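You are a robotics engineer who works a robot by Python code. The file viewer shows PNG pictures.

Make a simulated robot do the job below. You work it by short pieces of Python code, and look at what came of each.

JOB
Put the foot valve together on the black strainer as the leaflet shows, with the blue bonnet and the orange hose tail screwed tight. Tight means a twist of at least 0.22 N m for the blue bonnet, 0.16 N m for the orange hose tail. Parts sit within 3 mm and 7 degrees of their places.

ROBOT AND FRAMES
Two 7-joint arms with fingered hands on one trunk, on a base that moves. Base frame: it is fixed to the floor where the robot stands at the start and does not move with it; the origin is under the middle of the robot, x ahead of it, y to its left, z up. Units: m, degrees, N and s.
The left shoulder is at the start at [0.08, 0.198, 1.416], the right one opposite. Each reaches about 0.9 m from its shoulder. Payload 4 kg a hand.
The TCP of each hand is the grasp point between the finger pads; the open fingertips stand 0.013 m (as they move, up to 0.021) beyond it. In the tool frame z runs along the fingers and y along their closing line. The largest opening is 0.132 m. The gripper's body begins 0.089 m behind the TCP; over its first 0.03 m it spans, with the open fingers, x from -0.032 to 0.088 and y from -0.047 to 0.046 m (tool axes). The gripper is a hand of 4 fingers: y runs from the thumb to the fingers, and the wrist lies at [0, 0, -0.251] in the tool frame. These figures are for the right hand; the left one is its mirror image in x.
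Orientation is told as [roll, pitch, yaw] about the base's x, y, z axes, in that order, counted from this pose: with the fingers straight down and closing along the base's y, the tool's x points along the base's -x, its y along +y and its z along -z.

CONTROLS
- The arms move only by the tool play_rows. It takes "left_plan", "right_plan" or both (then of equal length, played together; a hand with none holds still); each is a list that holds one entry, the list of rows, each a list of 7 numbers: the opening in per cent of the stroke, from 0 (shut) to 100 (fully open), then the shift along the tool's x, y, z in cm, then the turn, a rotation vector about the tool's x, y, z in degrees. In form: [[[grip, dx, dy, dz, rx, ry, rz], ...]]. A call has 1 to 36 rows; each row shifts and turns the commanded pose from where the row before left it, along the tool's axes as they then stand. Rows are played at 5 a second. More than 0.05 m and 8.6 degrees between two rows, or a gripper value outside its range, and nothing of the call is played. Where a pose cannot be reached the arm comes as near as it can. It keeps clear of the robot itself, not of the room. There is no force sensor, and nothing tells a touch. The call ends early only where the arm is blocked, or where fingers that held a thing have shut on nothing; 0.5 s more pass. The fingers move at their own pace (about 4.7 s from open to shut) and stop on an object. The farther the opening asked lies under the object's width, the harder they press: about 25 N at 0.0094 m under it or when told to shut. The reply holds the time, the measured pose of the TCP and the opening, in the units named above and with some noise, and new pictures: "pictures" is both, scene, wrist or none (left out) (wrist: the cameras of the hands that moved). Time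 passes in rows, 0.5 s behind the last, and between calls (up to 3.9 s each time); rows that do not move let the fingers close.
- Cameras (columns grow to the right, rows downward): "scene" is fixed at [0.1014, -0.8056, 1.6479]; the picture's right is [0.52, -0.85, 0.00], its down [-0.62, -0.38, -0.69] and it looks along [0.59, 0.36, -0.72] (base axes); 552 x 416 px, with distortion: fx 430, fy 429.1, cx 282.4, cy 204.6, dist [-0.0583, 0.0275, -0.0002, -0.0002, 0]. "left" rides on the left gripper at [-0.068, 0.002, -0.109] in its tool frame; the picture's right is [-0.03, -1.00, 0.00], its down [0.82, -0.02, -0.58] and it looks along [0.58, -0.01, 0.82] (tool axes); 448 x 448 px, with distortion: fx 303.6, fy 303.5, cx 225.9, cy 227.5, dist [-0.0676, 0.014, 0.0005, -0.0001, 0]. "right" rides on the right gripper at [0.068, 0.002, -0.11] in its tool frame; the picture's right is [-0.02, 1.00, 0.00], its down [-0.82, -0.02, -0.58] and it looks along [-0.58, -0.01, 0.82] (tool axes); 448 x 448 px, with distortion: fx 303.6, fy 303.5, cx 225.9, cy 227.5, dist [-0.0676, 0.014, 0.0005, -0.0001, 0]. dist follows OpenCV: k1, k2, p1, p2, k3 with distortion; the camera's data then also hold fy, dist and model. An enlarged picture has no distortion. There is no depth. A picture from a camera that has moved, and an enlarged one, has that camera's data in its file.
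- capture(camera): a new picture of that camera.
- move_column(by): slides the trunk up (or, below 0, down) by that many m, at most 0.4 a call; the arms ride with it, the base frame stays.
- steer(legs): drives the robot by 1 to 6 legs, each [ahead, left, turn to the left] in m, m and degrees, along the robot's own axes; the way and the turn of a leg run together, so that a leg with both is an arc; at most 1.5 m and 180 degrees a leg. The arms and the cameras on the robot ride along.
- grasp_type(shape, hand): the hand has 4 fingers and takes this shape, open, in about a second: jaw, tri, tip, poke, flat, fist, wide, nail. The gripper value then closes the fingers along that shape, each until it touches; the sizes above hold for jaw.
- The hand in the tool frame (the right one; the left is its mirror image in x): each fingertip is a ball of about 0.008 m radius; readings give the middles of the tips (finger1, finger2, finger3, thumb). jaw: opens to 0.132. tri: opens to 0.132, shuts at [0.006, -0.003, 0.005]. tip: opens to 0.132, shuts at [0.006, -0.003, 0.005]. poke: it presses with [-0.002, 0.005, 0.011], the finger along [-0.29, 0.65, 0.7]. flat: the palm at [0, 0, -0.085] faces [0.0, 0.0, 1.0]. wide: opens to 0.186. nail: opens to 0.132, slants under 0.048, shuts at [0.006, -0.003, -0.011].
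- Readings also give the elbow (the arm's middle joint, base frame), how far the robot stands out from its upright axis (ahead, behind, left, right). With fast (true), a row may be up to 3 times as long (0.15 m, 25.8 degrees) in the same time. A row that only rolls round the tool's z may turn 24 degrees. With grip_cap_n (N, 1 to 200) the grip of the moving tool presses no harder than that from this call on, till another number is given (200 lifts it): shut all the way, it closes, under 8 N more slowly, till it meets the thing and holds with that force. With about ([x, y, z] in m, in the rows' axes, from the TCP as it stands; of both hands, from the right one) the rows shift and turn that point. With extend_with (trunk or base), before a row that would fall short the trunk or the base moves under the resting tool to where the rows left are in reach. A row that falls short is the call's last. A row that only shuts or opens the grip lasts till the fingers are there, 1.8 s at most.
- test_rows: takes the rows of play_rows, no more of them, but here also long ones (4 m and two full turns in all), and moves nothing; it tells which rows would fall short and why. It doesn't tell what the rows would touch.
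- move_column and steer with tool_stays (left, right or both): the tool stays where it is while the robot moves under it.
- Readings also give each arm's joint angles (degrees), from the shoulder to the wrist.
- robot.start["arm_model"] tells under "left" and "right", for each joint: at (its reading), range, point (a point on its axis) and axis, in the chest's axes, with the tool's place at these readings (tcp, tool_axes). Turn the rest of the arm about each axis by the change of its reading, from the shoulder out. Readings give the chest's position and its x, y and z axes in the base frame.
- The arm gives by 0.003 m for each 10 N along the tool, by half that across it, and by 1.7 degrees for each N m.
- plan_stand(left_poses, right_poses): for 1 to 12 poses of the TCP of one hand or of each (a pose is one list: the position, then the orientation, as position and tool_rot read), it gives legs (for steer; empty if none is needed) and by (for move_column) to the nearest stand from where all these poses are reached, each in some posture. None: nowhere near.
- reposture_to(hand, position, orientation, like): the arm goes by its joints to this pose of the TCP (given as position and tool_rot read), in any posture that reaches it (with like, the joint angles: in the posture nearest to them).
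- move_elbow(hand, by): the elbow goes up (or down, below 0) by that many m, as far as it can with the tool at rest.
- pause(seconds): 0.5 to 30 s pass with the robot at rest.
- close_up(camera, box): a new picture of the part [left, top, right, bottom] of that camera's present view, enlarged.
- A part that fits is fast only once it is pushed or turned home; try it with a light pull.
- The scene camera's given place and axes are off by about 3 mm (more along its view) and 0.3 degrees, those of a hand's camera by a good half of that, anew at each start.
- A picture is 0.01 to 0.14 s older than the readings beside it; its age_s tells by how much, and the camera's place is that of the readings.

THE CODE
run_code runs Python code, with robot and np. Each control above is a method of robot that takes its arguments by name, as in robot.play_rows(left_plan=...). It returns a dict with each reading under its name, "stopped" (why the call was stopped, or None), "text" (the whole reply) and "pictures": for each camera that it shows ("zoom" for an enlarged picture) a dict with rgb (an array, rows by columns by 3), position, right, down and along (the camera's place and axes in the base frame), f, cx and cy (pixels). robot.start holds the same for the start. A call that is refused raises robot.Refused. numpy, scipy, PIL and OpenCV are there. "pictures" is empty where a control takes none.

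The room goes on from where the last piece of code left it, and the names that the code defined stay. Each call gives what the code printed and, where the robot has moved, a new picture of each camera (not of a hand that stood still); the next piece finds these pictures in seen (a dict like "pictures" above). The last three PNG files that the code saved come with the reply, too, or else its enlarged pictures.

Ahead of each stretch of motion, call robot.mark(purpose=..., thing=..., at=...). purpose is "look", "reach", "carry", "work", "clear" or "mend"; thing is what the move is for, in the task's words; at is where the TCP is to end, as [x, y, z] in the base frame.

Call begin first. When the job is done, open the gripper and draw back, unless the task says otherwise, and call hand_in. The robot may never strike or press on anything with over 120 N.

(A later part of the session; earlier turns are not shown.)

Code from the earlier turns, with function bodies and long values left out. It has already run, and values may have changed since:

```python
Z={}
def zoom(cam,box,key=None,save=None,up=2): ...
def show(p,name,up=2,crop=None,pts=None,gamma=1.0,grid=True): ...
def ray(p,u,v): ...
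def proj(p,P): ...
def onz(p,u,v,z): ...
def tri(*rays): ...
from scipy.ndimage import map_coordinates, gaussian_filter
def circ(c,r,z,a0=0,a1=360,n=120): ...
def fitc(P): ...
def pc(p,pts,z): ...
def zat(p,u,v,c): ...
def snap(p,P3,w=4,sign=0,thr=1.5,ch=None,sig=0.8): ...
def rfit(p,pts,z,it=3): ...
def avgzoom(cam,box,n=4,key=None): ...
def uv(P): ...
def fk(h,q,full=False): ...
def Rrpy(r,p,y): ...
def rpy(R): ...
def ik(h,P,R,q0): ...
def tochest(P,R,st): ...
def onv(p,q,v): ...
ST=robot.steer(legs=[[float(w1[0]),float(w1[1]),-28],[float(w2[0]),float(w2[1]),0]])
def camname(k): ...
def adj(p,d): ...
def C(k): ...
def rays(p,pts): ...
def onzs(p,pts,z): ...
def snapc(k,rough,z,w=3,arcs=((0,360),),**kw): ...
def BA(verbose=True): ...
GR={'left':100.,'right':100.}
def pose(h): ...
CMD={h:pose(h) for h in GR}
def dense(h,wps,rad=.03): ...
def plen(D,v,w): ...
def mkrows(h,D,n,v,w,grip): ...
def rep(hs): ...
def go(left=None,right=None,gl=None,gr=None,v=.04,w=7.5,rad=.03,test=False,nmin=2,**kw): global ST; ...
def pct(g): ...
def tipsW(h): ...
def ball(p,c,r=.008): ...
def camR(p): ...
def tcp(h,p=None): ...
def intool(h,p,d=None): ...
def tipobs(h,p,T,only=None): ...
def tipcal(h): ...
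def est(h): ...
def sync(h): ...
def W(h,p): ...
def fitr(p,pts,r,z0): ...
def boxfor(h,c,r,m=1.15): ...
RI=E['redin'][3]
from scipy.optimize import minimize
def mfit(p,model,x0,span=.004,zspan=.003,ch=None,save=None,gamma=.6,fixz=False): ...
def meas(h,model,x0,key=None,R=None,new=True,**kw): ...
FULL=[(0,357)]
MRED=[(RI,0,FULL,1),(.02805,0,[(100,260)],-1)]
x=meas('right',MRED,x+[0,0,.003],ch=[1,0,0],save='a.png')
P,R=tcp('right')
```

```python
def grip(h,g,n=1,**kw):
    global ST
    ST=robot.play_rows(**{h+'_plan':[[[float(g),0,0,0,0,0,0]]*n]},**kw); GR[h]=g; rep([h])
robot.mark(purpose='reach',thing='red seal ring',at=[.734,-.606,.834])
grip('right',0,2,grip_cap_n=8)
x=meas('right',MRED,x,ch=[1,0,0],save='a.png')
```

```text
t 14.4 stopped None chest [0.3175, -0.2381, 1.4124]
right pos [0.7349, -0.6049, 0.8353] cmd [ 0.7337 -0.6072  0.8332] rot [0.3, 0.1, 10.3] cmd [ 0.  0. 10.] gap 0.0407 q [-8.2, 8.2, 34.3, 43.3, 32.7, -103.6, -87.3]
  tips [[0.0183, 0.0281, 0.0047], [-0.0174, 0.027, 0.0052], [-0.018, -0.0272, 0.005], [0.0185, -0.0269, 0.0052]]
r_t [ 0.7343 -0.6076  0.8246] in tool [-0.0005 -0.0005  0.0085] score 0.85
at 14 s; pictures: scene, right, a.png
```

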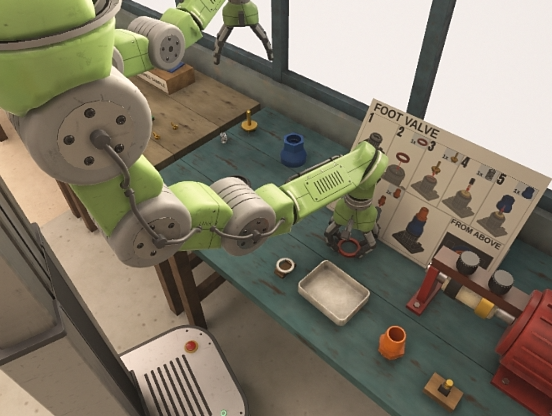

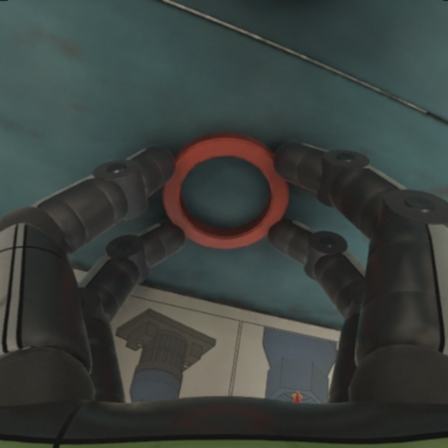

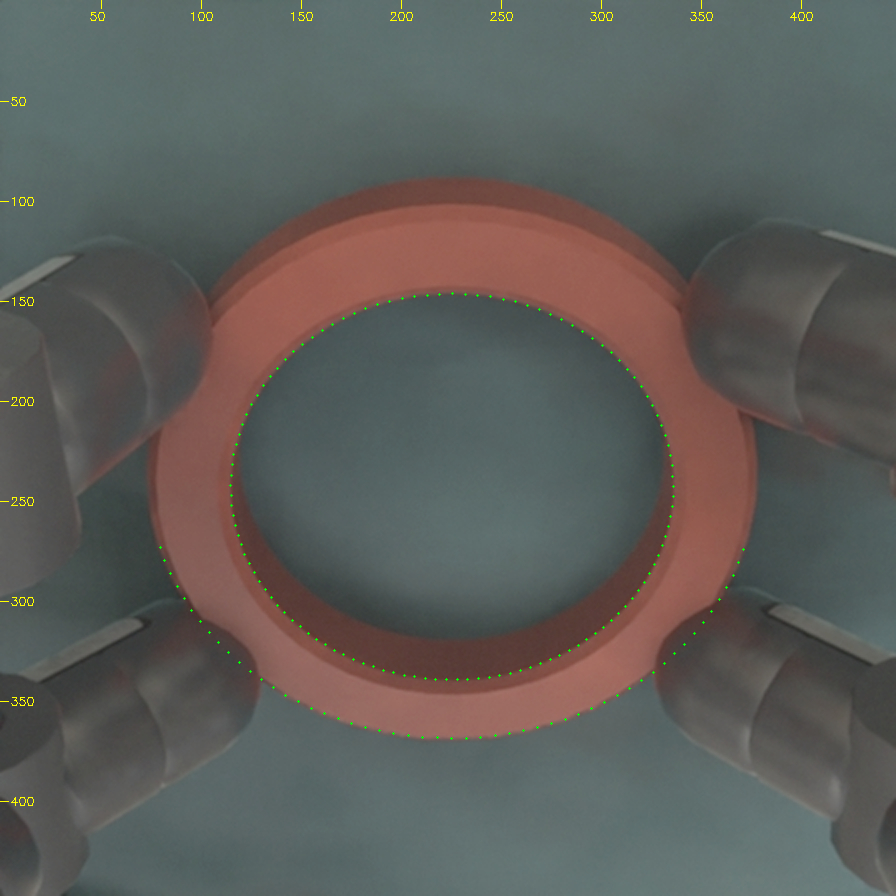

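```python
CS=np.array([.7015,-.3010]); ZR=.9118
robot.mark(purpose='carry',thing='red seal ring',at=[*map(float,CS),.93])
P=CMD['right'][0]
go(right=[[P[0],P[1],P[2]+.022,10]],v=.007)
x=meas('right',MRED,x+[0,0,.022],ch=[1,0,0],save='a.png')
```

```text
t 15.9 stopped None chest [0.3175, -0.2382, 1.4124]
right pos [0.7349, -0.6044, 0.859] cmd [ 0.7337 -0.6072  0.8552] rot [0.3, 0.0, 10.3] cmd [ 0.  0. 10.] gap 0.0407 q [-8.2, 5.8, 38.5, 45.0, 35.1, -108.6, -84.8]
  tips [[0.0183, 0.0281, 0.0047], [-0.0174, 0.027, 0.0052], [-0.018, -0.0272, 0.005], [0.0185, -0.0269, 0.0052]]
r_t [ 0.7343 -0.6076  0.8468] in tool [-0.0005 -0.0004  0.0084] score 0.78
at 16 s; pictures: scene, right, a.png
```

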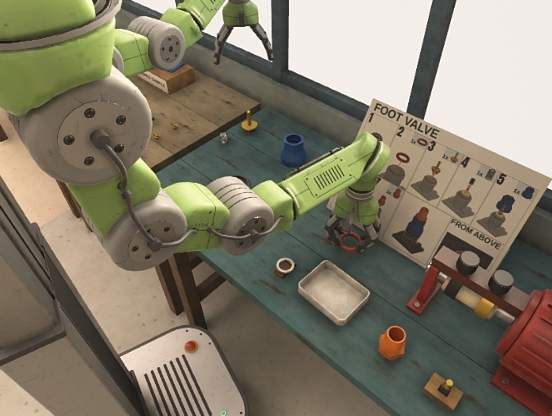

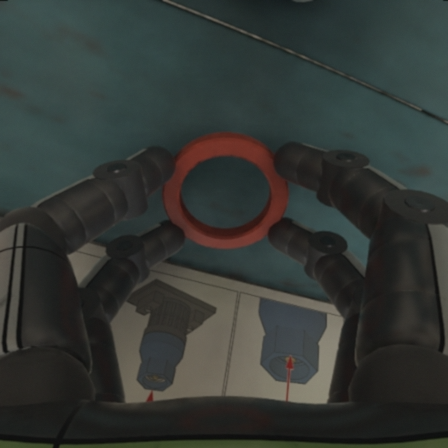

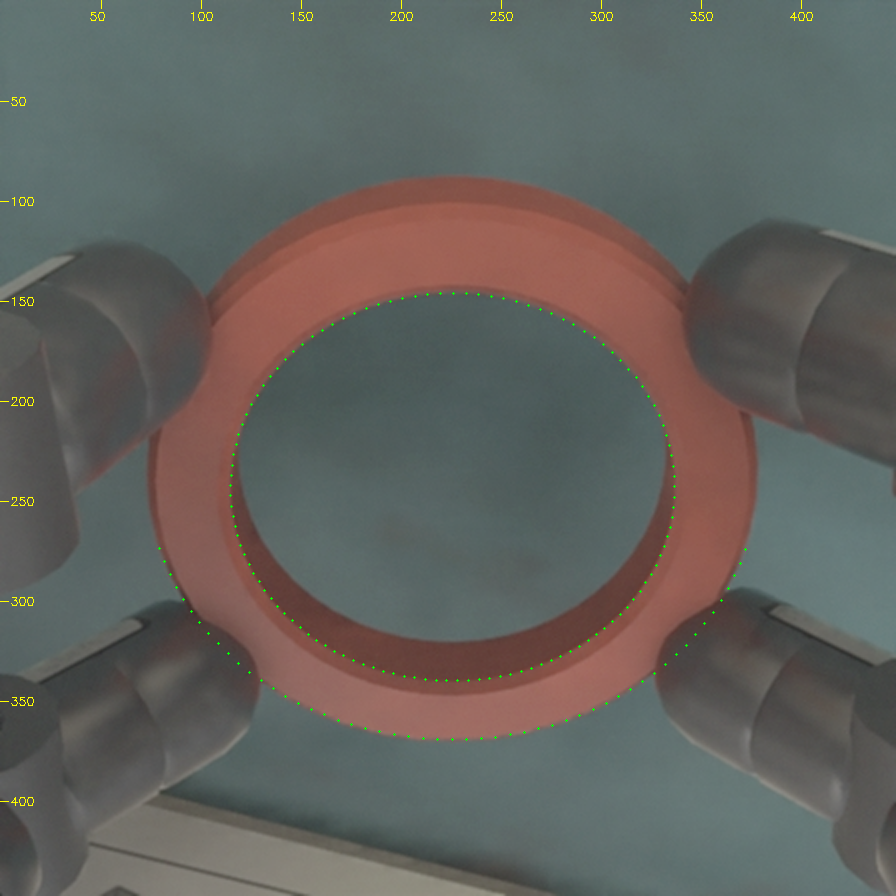

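```python
sync('right')
go(right=[[.730,-.59,.955,10],[*CS,.957,10],[*CS,.942,10]],v=.03,rad=.06)
MRIM=[(.0286,0,[(70,290)],1),(.039,-.0085,[(-50,50)],0)]
xr=meas('right',MRED,CMD['right'][0]-[0,0,.0085],ch=[1,0,0],R=.055,key='r_a',save='a.png')
zoom('left',[140,285,230,375],'l_a'); show(Z['l_a'],'b.png',gamma=.6)
```

```text
t 17.8 stopped stopped in row 8 (right hand): the held thing left the tool; the commanded pose is now the measured one chest [0.3176, -0.237, 1.4182]
right pos [0.718, -0.4923, 0.9541] cmd [ 0.7015 -0.301   0.942 ] rot [-0.2, -0.1, 9.8] cmd [ 0.  0. 10.] gap 0.0242 q [-22.1, -12.2, 62.8, 51.9, 45.4, -127.8, -59.8]
  tips [[0.0183, 0.0192, 0.0048], [-0.0178, 0.0174, 0.005], [-0.0187, -0.018, 0.0054], [0.0182, -0.0212, 0.0052]]
clock: 17.8
left_position: [0.9996, -0.125, 1.0781]
left_tool_rot: [-0.1, 0.1, 39.7]
left_finger_gap: 0.1319
left_shape: jaw
left_fingertips: [[-0.0178, 0.0742, 0.0049], [0.0179, 0.074, 0.0049], [0.0176, -0.0746, 0.0051], [-0.0186, -0.0745, 0.0051]]
left_joint angles: [24.9, 21.6, 45.5, 49.0, 112.6, 156.6, -114.9]
left_elbow: [0.7057, -0.1124, 1.2284]
right_position: [0.718, -0.4923, 0.9541]
right_tool_rot: [-0.2, -0.1, 9.8]
right_finger_gap: 0.0242
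right_shape: jaw
right_fingertips: [[0.0183, 0.0192, 0.0048], [-0.0178, 0.0174, 0.005], [-0.0187, -0.018, 0.0054], [0.0182, -0.0212, 0.0052]]
right_joint angles: [-22.1, -12.2, 62.8, 51.9, 45.4, -127.8, -59.8]
right_elbow: [0.4085, -0.4615, 1.1734]
right joints allow a turn about the tool's z of: [240.0, -120.0]
trunk travel left (down, up): [-0.824, 0.016]
robot x, y, heading: [0.3115, -0.236, -27.6]
stands out: [0.642, 0.275, 0.51, 0.284]
chest position: [0.3176, -0.237, 1.4182]
chest axes: [[0.8859, -0.4639, -0.002], [0.4639, 0.8859, -0.0013], [0.0024, 0.0003, 1.0]]
stopped in row 8 (right hand): the held thing left the tool; the commanded pose is now the measured one
r_a [ 0.6984 -0.2979  0.935 ] in tool [0.0025 0.0036 0.007 ] score 0.01
at 18 s; pictures: scene, right, a.png, b.png
```

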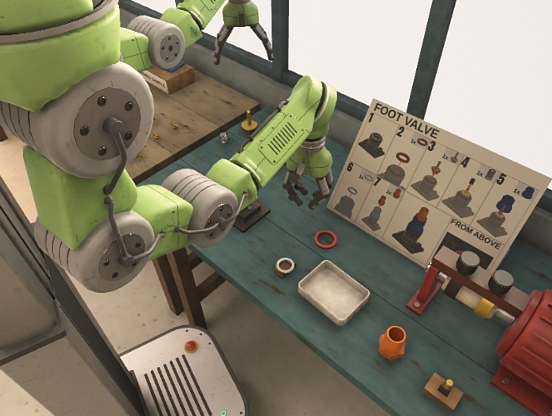

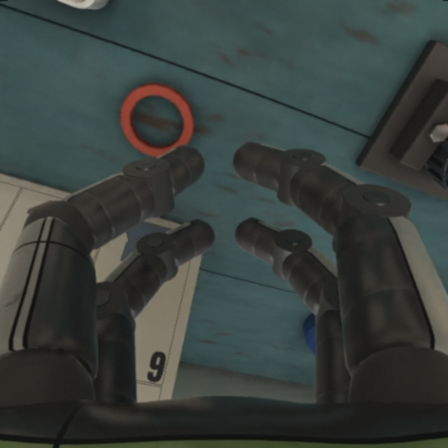

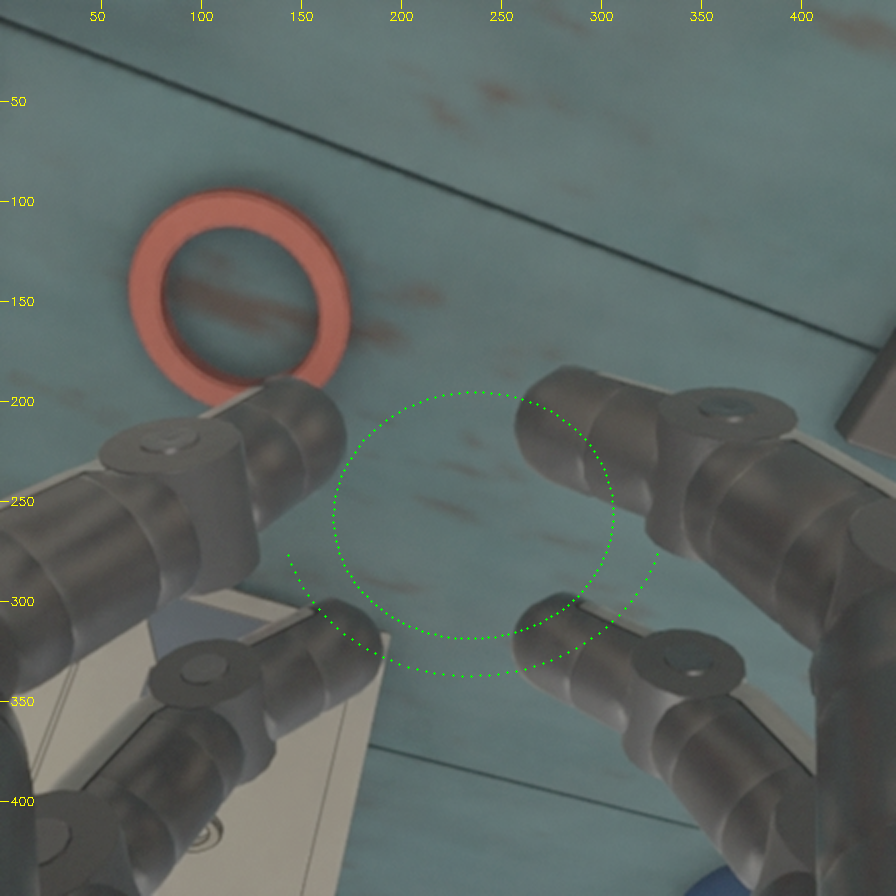

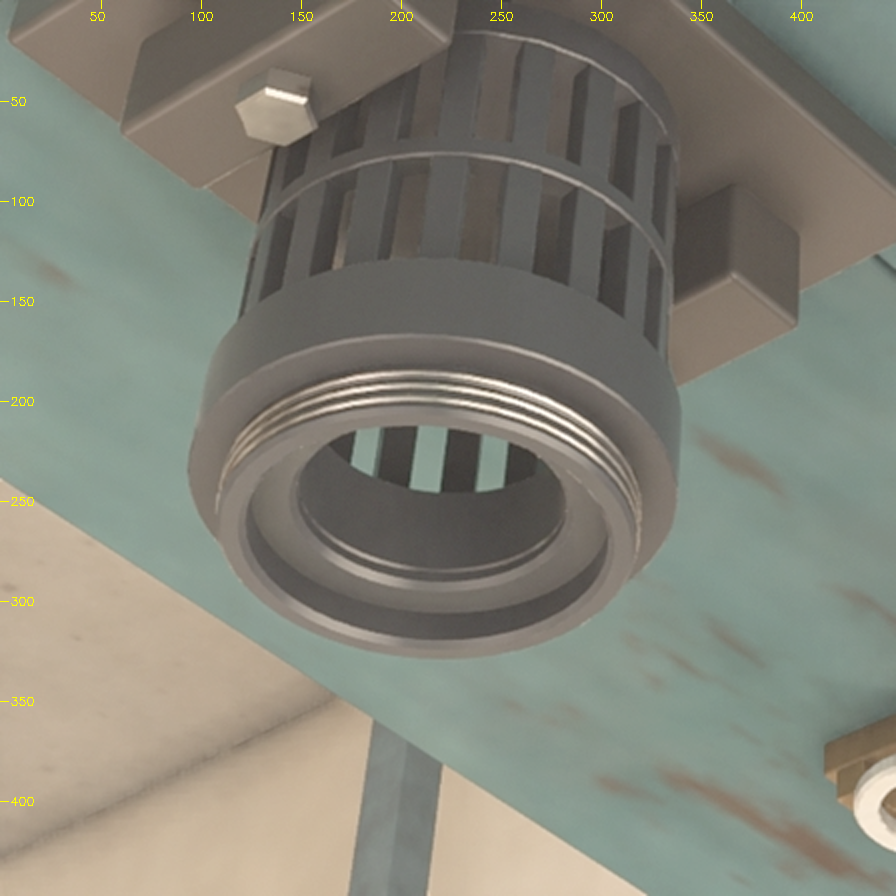

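```python
sync('right')
p=zoom('right',[105,70,210,175],'r_t'); c0=onz(W('right',p),222,218,.8267); print(c0)
x=meas('right',MRED,c0,ch=[1,0,0],save='a.png'); RED=x.copy()
robot.mark(purpose='mend',thing='red seal ring',at=[float(x[0]),float(x[1])+.024,.83])
ST=robot.grasp_type(shape='nail',hand='right'); GR['right']=100; rep(['right'])
```

```text
[ 0.725  -0.5455  0.8267]
r_t [ 0.7272 -0.545   0.8274] in tool [ 0.0004 -0.0535  0.1266] score 0.91
t 19.5 stopped None chest [0.3174, -0.2383, 1.4187]
right pos [0.7185, -0.4926, 0.9537] cmd [ 0.7181 -0.4916  0.9537] rot [-0.2, 0.0, 9.8] cmd [-0.3 -0.1  9.8] gap 0.123 q [-22.2, -12.1, 62.8, 51.7, 45.4, -127.8, -59.7]
  tips [[0.0184, 0.0686, 0.0062], [-0.0179, 0.0715, 0.0074], [-0.0189, -0.0706, 0.0067], [0.0181, -0.0708, 0.0051]]
at 20 s; pictures: scene, right, a.png
```

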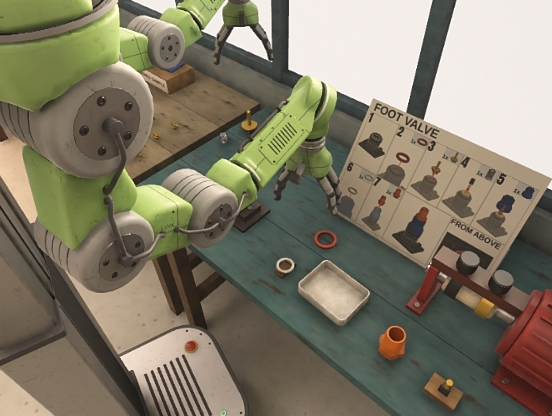

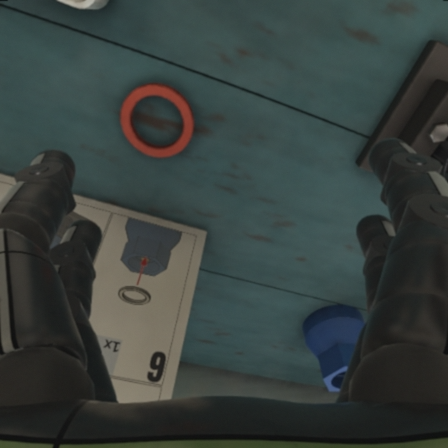

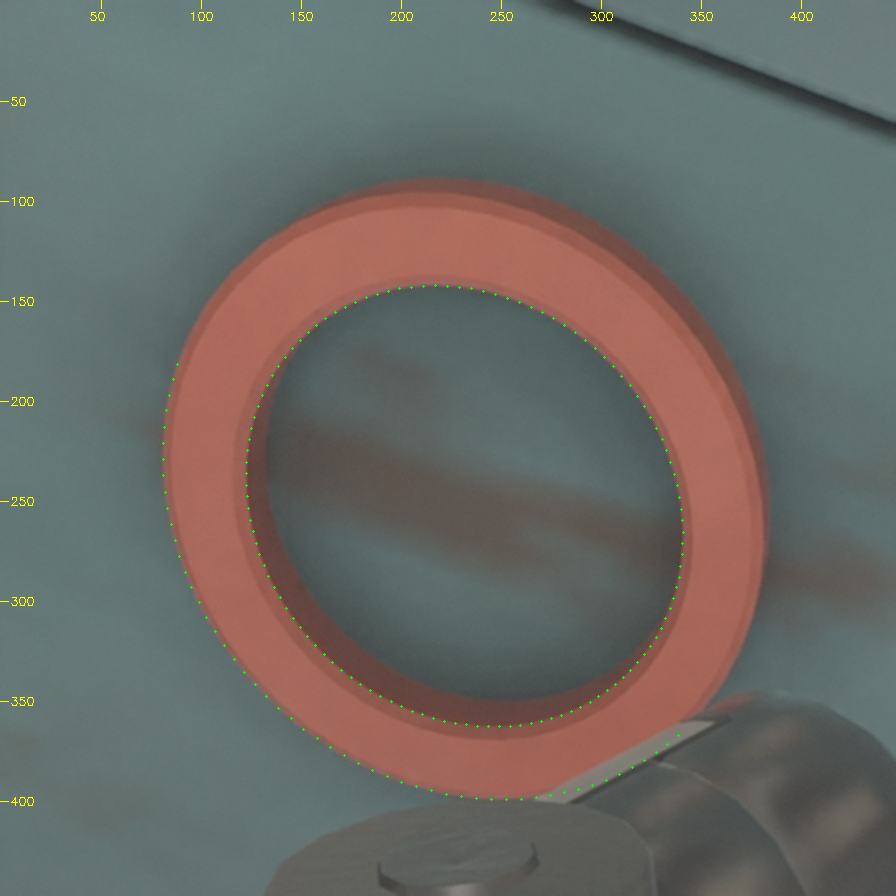

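```python
R=Rrpy(0,0,10); G=RED+R@np.array([0,.0243,0])-R@np.array([.006,-.003,0])
go(right=[[G[0],G[1],.89,10],[G[0],G[1],.86,10]],gr=pct(.019),nmin=17)
sync('right')
x=meas('right',MRED,RED,ch=[1,0,0],R=.06,save='a.png')
zoom('scene',[275,190,367,259],'s_t'); show(Z['s_t'],'b.png',gamma=.7)
zoom('left',[245,305,335,395],'l_t'); show(Z['l_t'],'c.png',gamma=.7)
```

```text
t 23.4 stopped None chest [0.3175, -0.2384, 1.4187]
right pos [0.7281, -0.5176, 0.8603] cmd [ 0.7283 -0.5171  0.86  ] rot [-0.1, 0.1, 9.8] cmd [ 0.  0. 10.] gap 0.0182 q [-18.9, -2.8, 45.3, 47.1, 34.6, -108.5, -73.7]
  tips [[0.0179, 0.0176, -0.0107], [-0.0175, 0.0164, -0.0111], [-0.018, -0.0172, -0.0111], [0.018, -0.0168, -0.0095]]
r_t [ 0.7268 -0.5449  0.8266] in tool [ 0.0056 -0.0266  0.0333] score 0.62
at 23 s; pictures: scene, right, a.png, b.png, c.png
```

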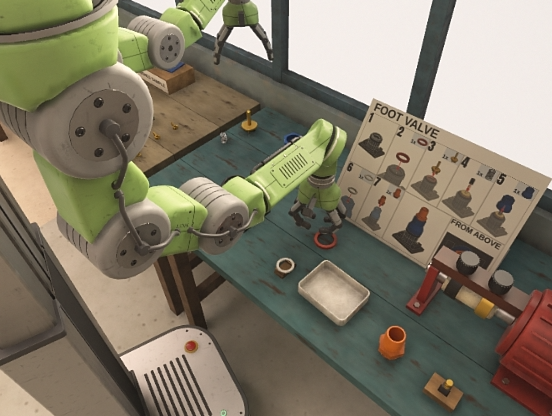

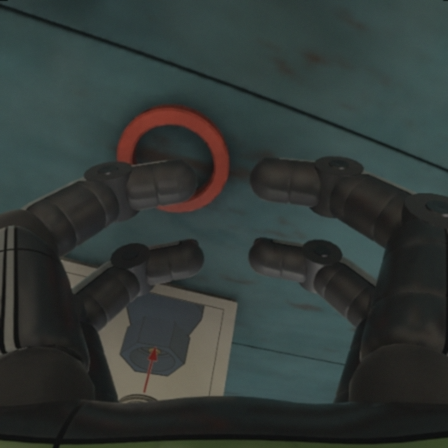

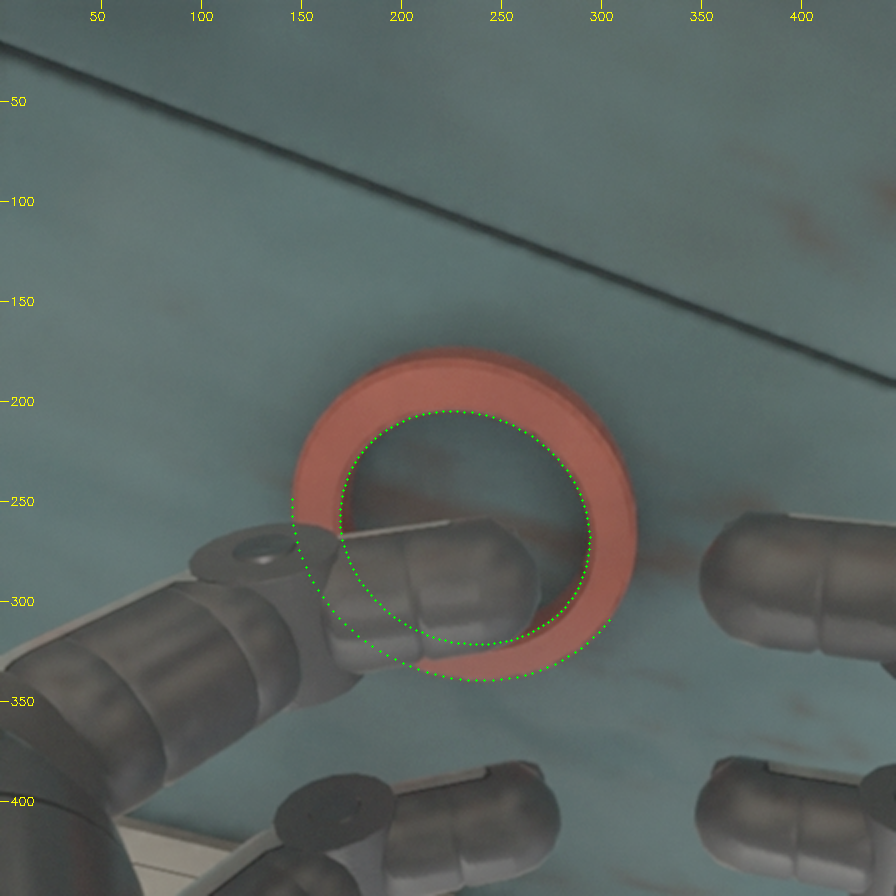

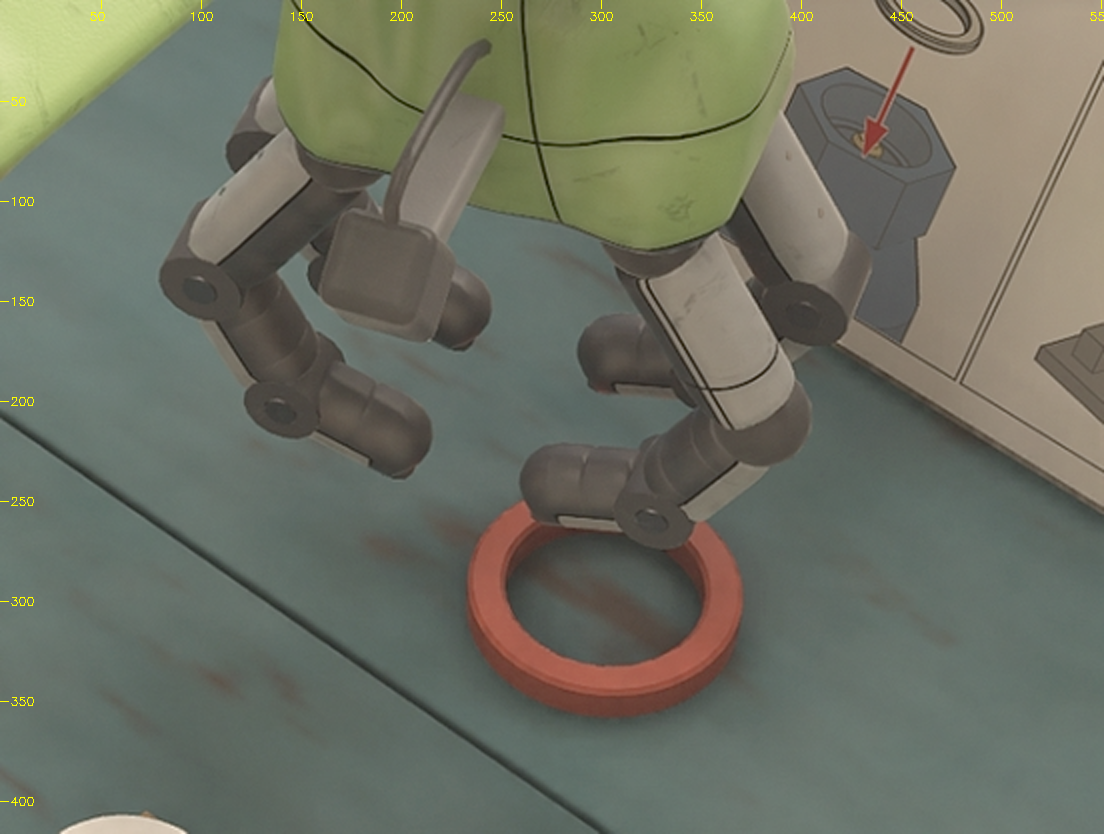

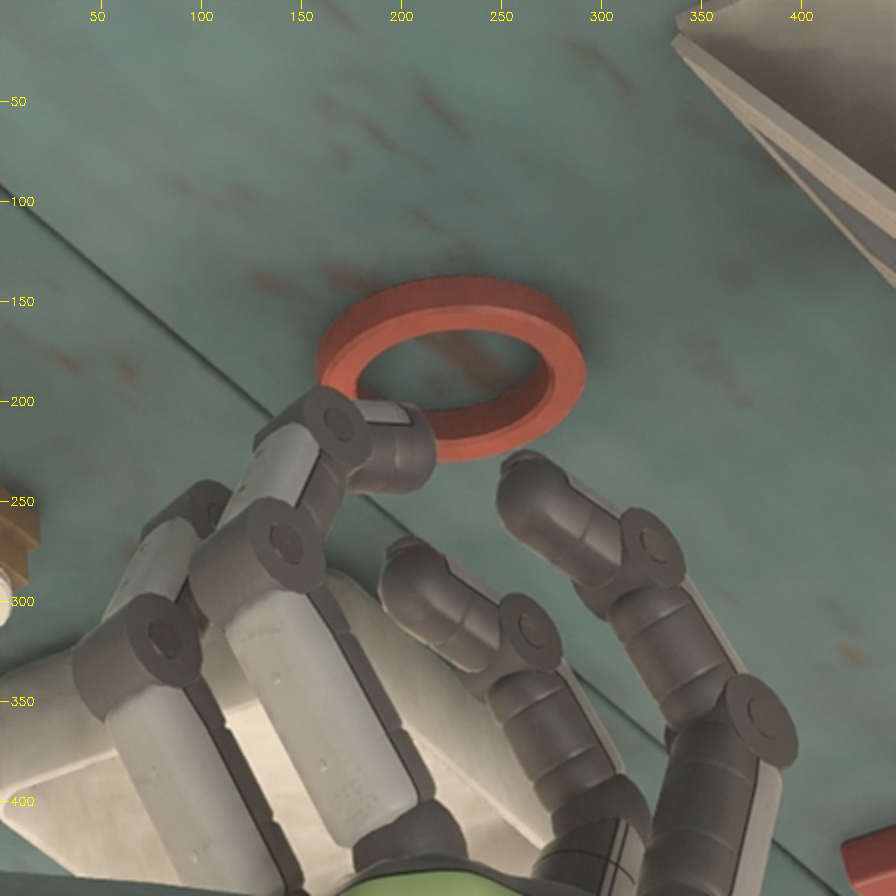

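```python
RED=x.copy()
robot.mark(purpose='mend',thing='red seal ring',at=[float(RED[0]),float(RED[1]),.819])
go(right=[[RED[0],RED[1],.842,10]],gr=pct(.050),nmin=7)
x=meas('right',MRED,RED,ch=[1,0,0],R=.06,save='a.png')
zoom('scene',[280,195,372,264],'s_t'); show(Z['s_t'],'b.png',gamma=.7)
zoom('left',[260,315,335,390],'l_t'); show(Z['l_t'],'c.png',gamma=.7)
```

```text
t 25.0 stopped None chest [0.3175, -0.2385, 1.4187]
right pos [0.7257, -0.5436, 0.841] cmd [ 0.7268 -0.5449  0.842 ] rot [0.4, 0.1, 10.4] cmd [ 0.  0. 10.] gap 0.0493 q [-15.3, 0.1, 41.4, 45.1, 33.3, -104.9, -79.6]
  tips [[0.0181, 0.0331, -0.0099], [-0.0182, 0.0332, -0.0094], [-0.018, -0.0319, -0.0097], [0.0175, -0.0321, -0.009]]
r_t [ 0.7278 -0.5459  0.8265] in tool [-0.0008 -0.0012  0.0155] score 0.90
at 25 s; pictures: scene, right, a.png, b.png, c.png
```

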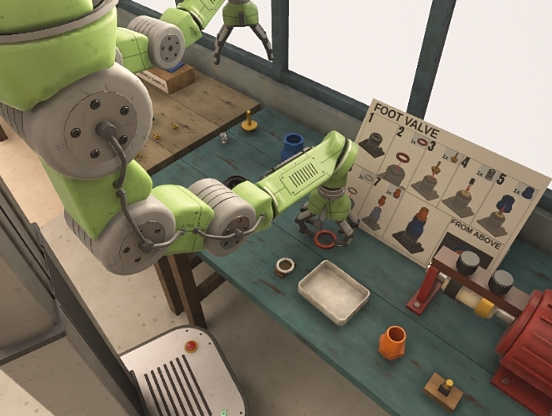

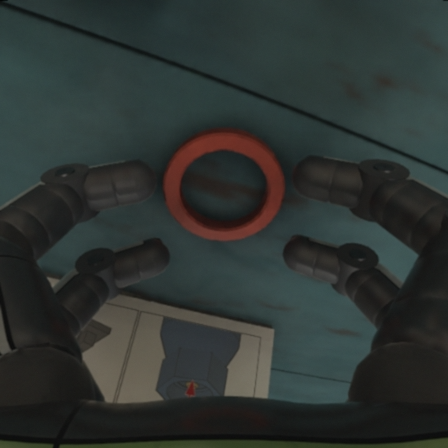

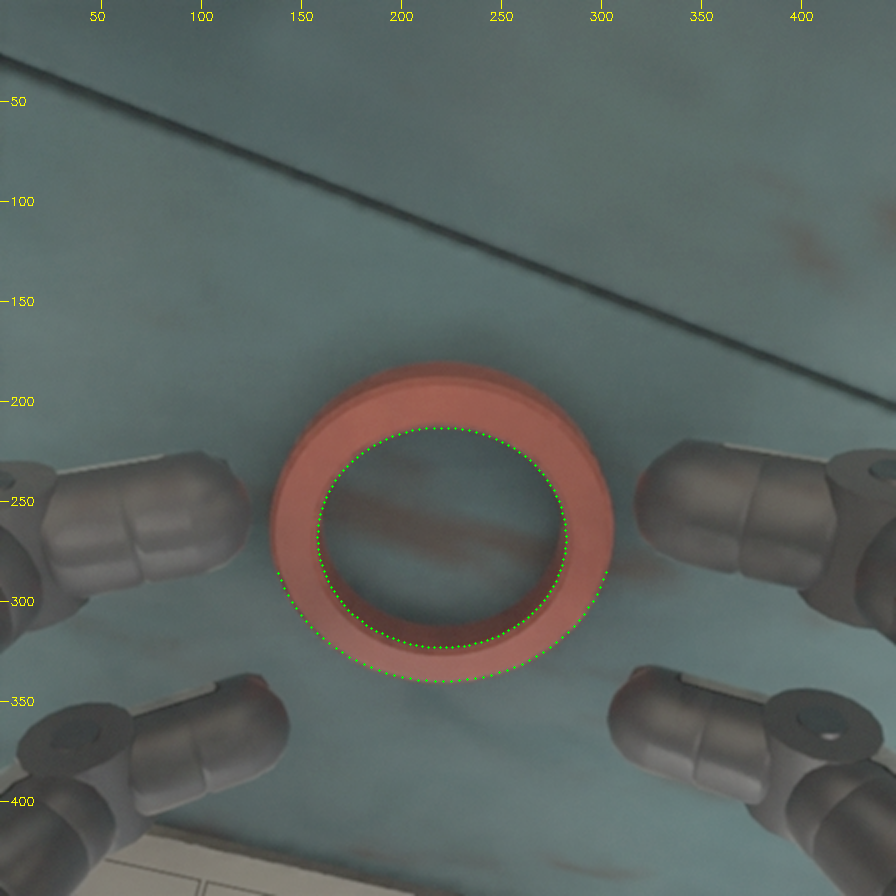

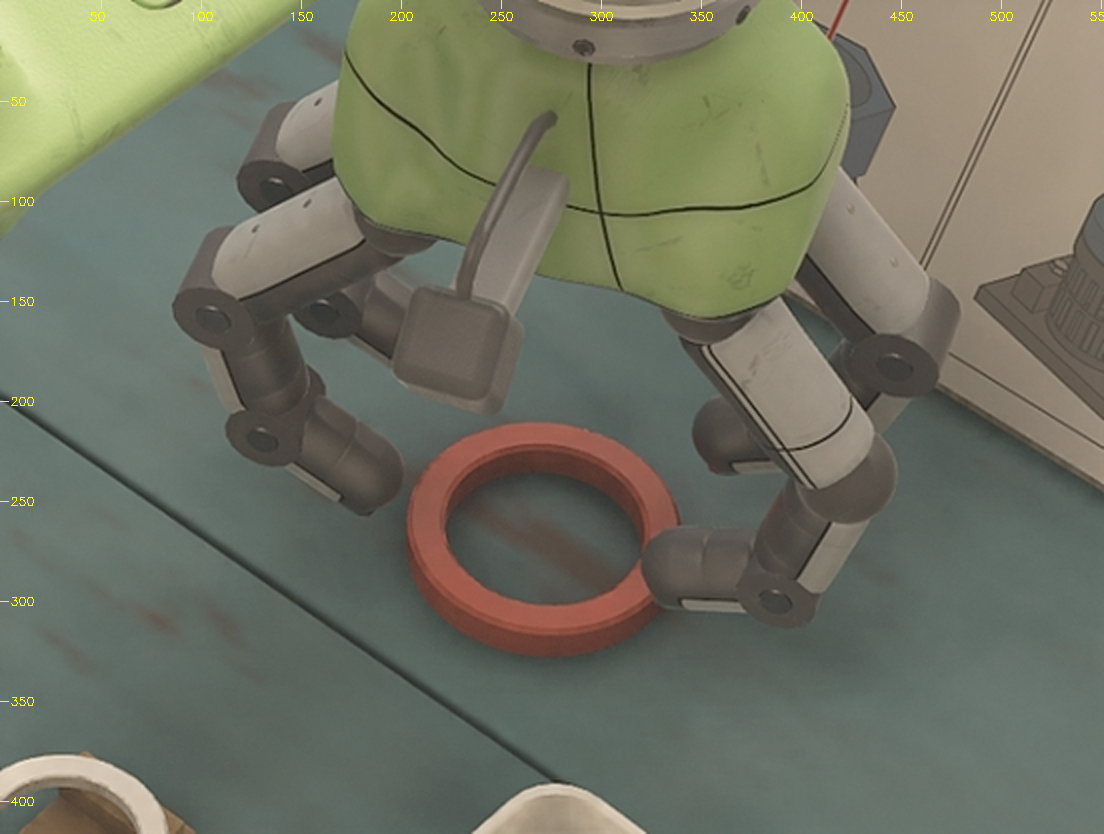

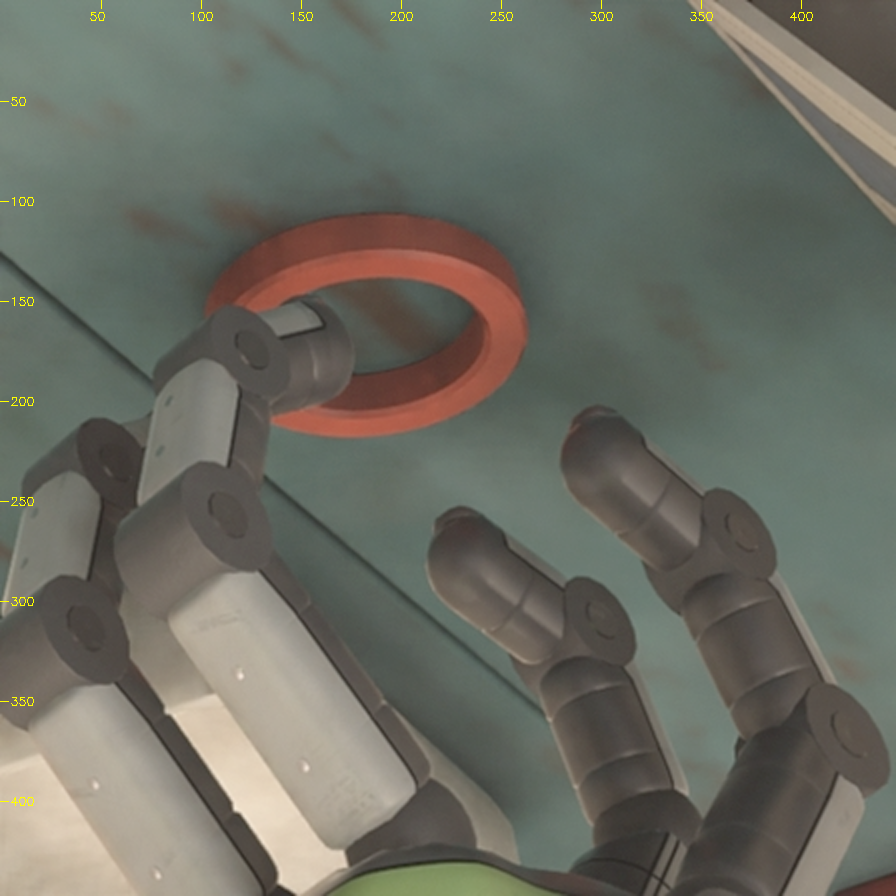

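```python
go(right=[[x[0],x[1]-.0004,.832,10],[x[0],x[1]-.0004,.8175,10]],v=.008,rad=.005)
x=meas('right',MRED,x,ch=[1,0,0],R=.045,save='a.png'); print(tcp('right')[0])
zoom('scene',[280,195,372,264],'s_t'); show(Z['s_t'],'b.png',gamma=.7)
zoom('left',[260,315,335,390],'l_t'); show(Z['l_t'],'c.png',gamma=.7)
```

```text
t 26.7 stopped None chest [0.3174, -0.2389, 1.4184]
right pos [0.7281, -0.5456, 0.818] cmd [ 0.7278 -0.5463  0.8175] rot [0.1, 0.1, 10.3] cmd [ 0.  0. 10.] gap 0.0495 q [-15.2, 3.2, 36.9, 42.8, 30.7, -99.5, -82.2]
  tips [[0.0181, 0.0331, -0.0099], [-0.0182, 0.0332, -0.0094], [-0.018, -0.0319, -0.0097], [0.0175, -0.0321, -0.009]]
r_t [ 0.7272 -0.5457  0.8253] in tool [ 0.0006  0.0007 -0.0078] score 0.92
[ 0.7269 -0.545   0.8185]
at 27 s; pictures: scene, right, a.png, b.png, c.png
```

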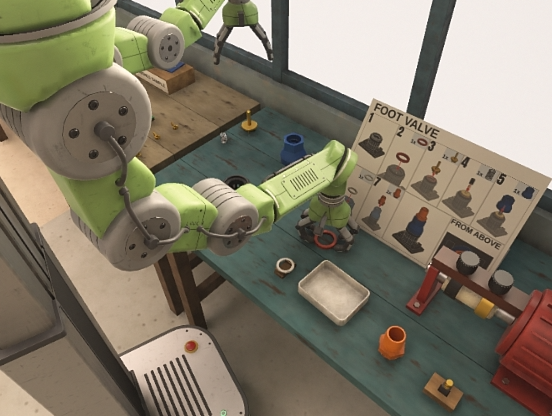

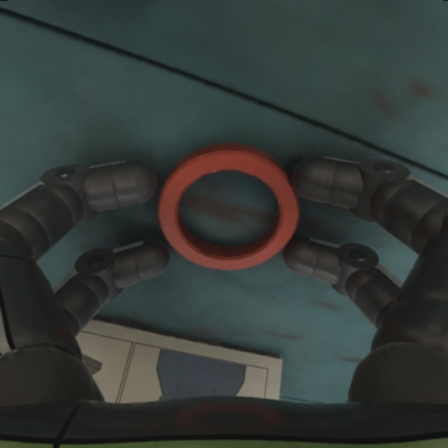

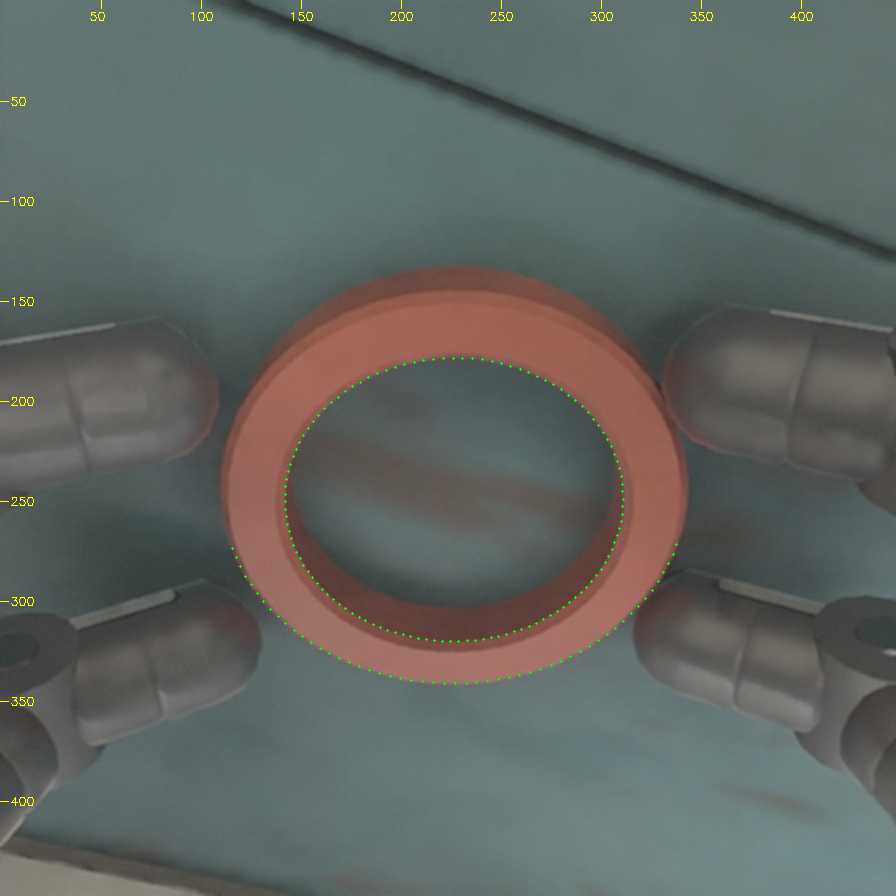

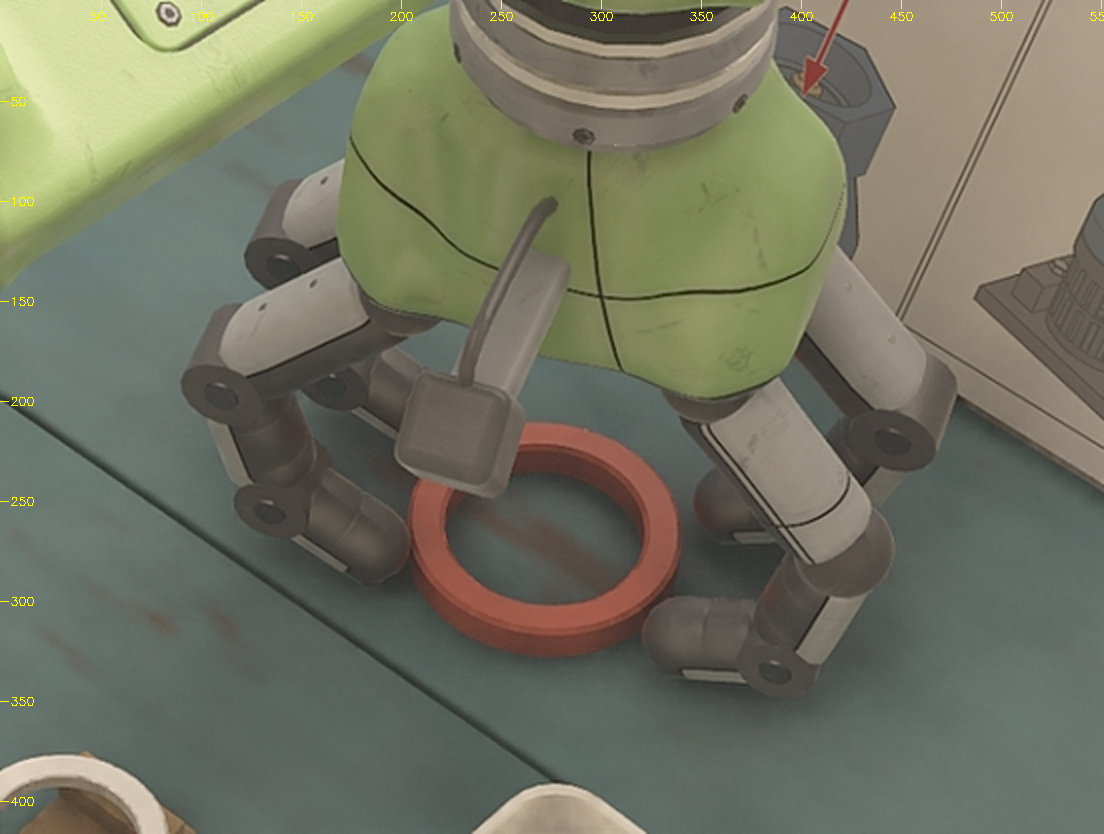

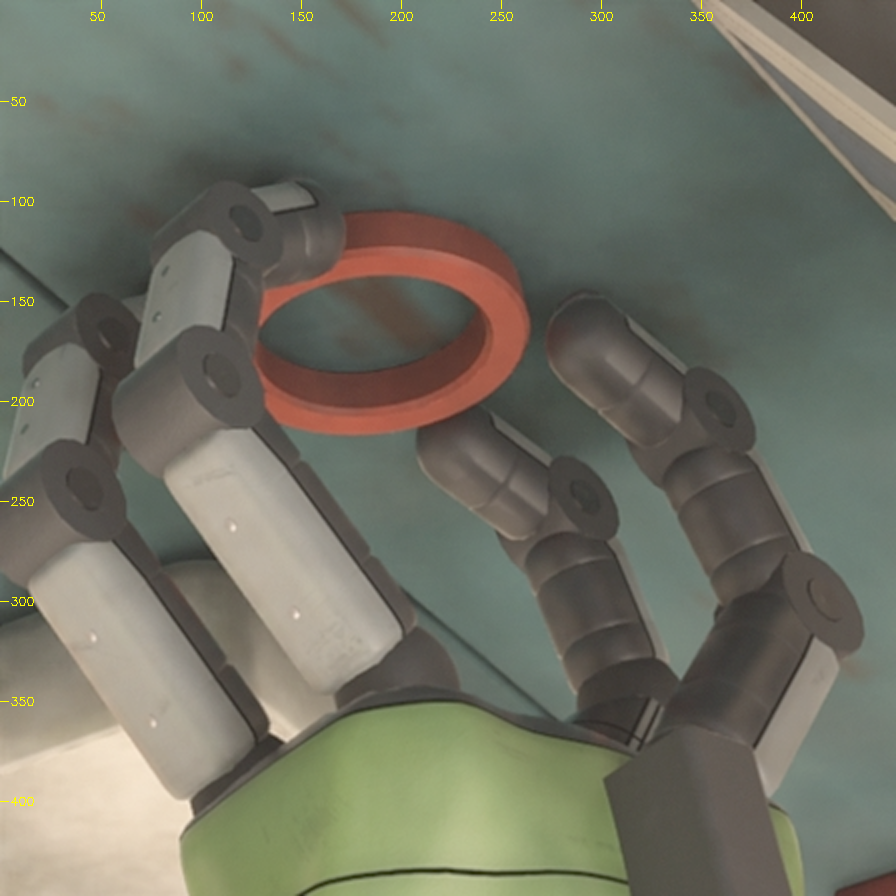

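```python
P=CMD['right'][0]
go(right=[[P[0],P[1],P[2]-.001,10]],gr=0,nmin=5,grip_cap_n=5)
x=meas('right',MRED,x,ch=[1,0,0],R=.045,save='a.png'); print(tcp('right')[0])
```

```text
t 28.4 stopped None chest [0.3161, -0.2378, 1.4172]
right pos [0.7269, -0.5448, 0.8172] cmd [ 0.7278 -0.5463  0.8165] rot [0.2, 0.2, 10.3] cmd [ 0.  0. 10.] gap 0.0417 q [-15.2, 3.2, 36.7, 42.7, 30.7, -99.4, -82.2]
  tips [[0.0184, 0.0302, -0.011], [-0.0188, 0.028, -0.011], [-0.0178, -0.0263, -0.0111], [0.0178, -0.0278, -0.0108]]
r_t [ 0.7277 -0.5462  0.8259] in tool [ 0.0001  0.0001 -0.0094] score 0.89
[ 0.7272 -0.5438  0.8165]
at 28 s; pictures: scene, right, a.png
```

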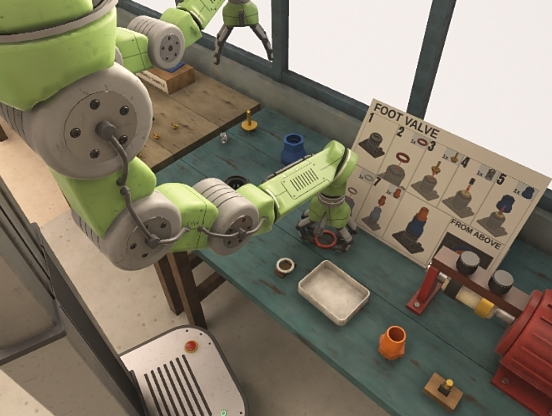

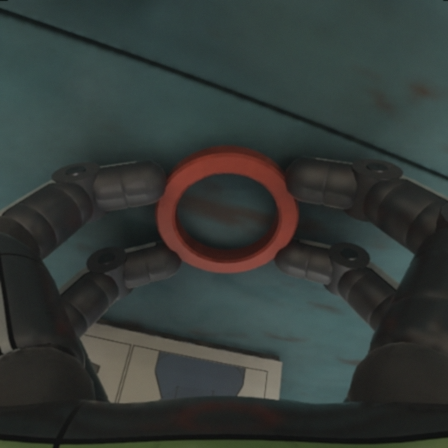

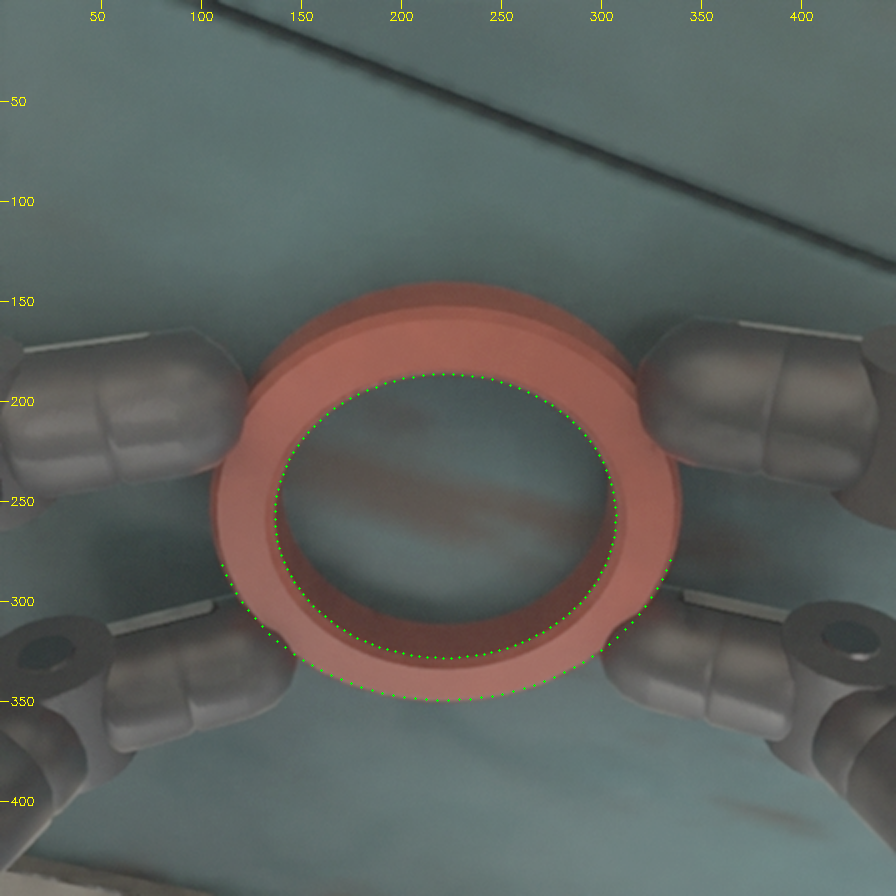

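```python
robot.mark(purpose='carry',thing='red seal ring',at=[*map(float,CS),.912])
P=CMD['right'][0]
go(right=[[P[0],P[1],P[2]+.024,10]],v=.007)
x=meas('right',MRED,x+[0,0,.024],ch=[1,0,0],R=.045,save='a.png'); print(tcp('right')[0])
```

```text
t 30.3 stopped None chest [0.3161, -0.2379, 1.4172]
right pos [0.7266, -0.547, 0.8416] cmd [ 0.7278 -0.5463  0.8405] rot [0.2, 0.2, 10.3] cmd [ 0.  0. 10.] gap 0.0412 q [-14.9, 0.5, 41.2, 44.7, 33.1, -104.6, -80.1]
  tips [[0.0184, 0.0302, -0.011], [-0.0188, 0.028, -0.011], [-0.0178, -0.0263, -0.0111], [0.0178, -0.0278, -0.0108]]
r_t [ 0.7276 -0.5462  0.8499] in tool [ 0.0002  0.0001 -0.0094] score 0.84
[ 0.7263 -0.5464  0.8404]
at 30 s; pictures: scene, right, a.png
```

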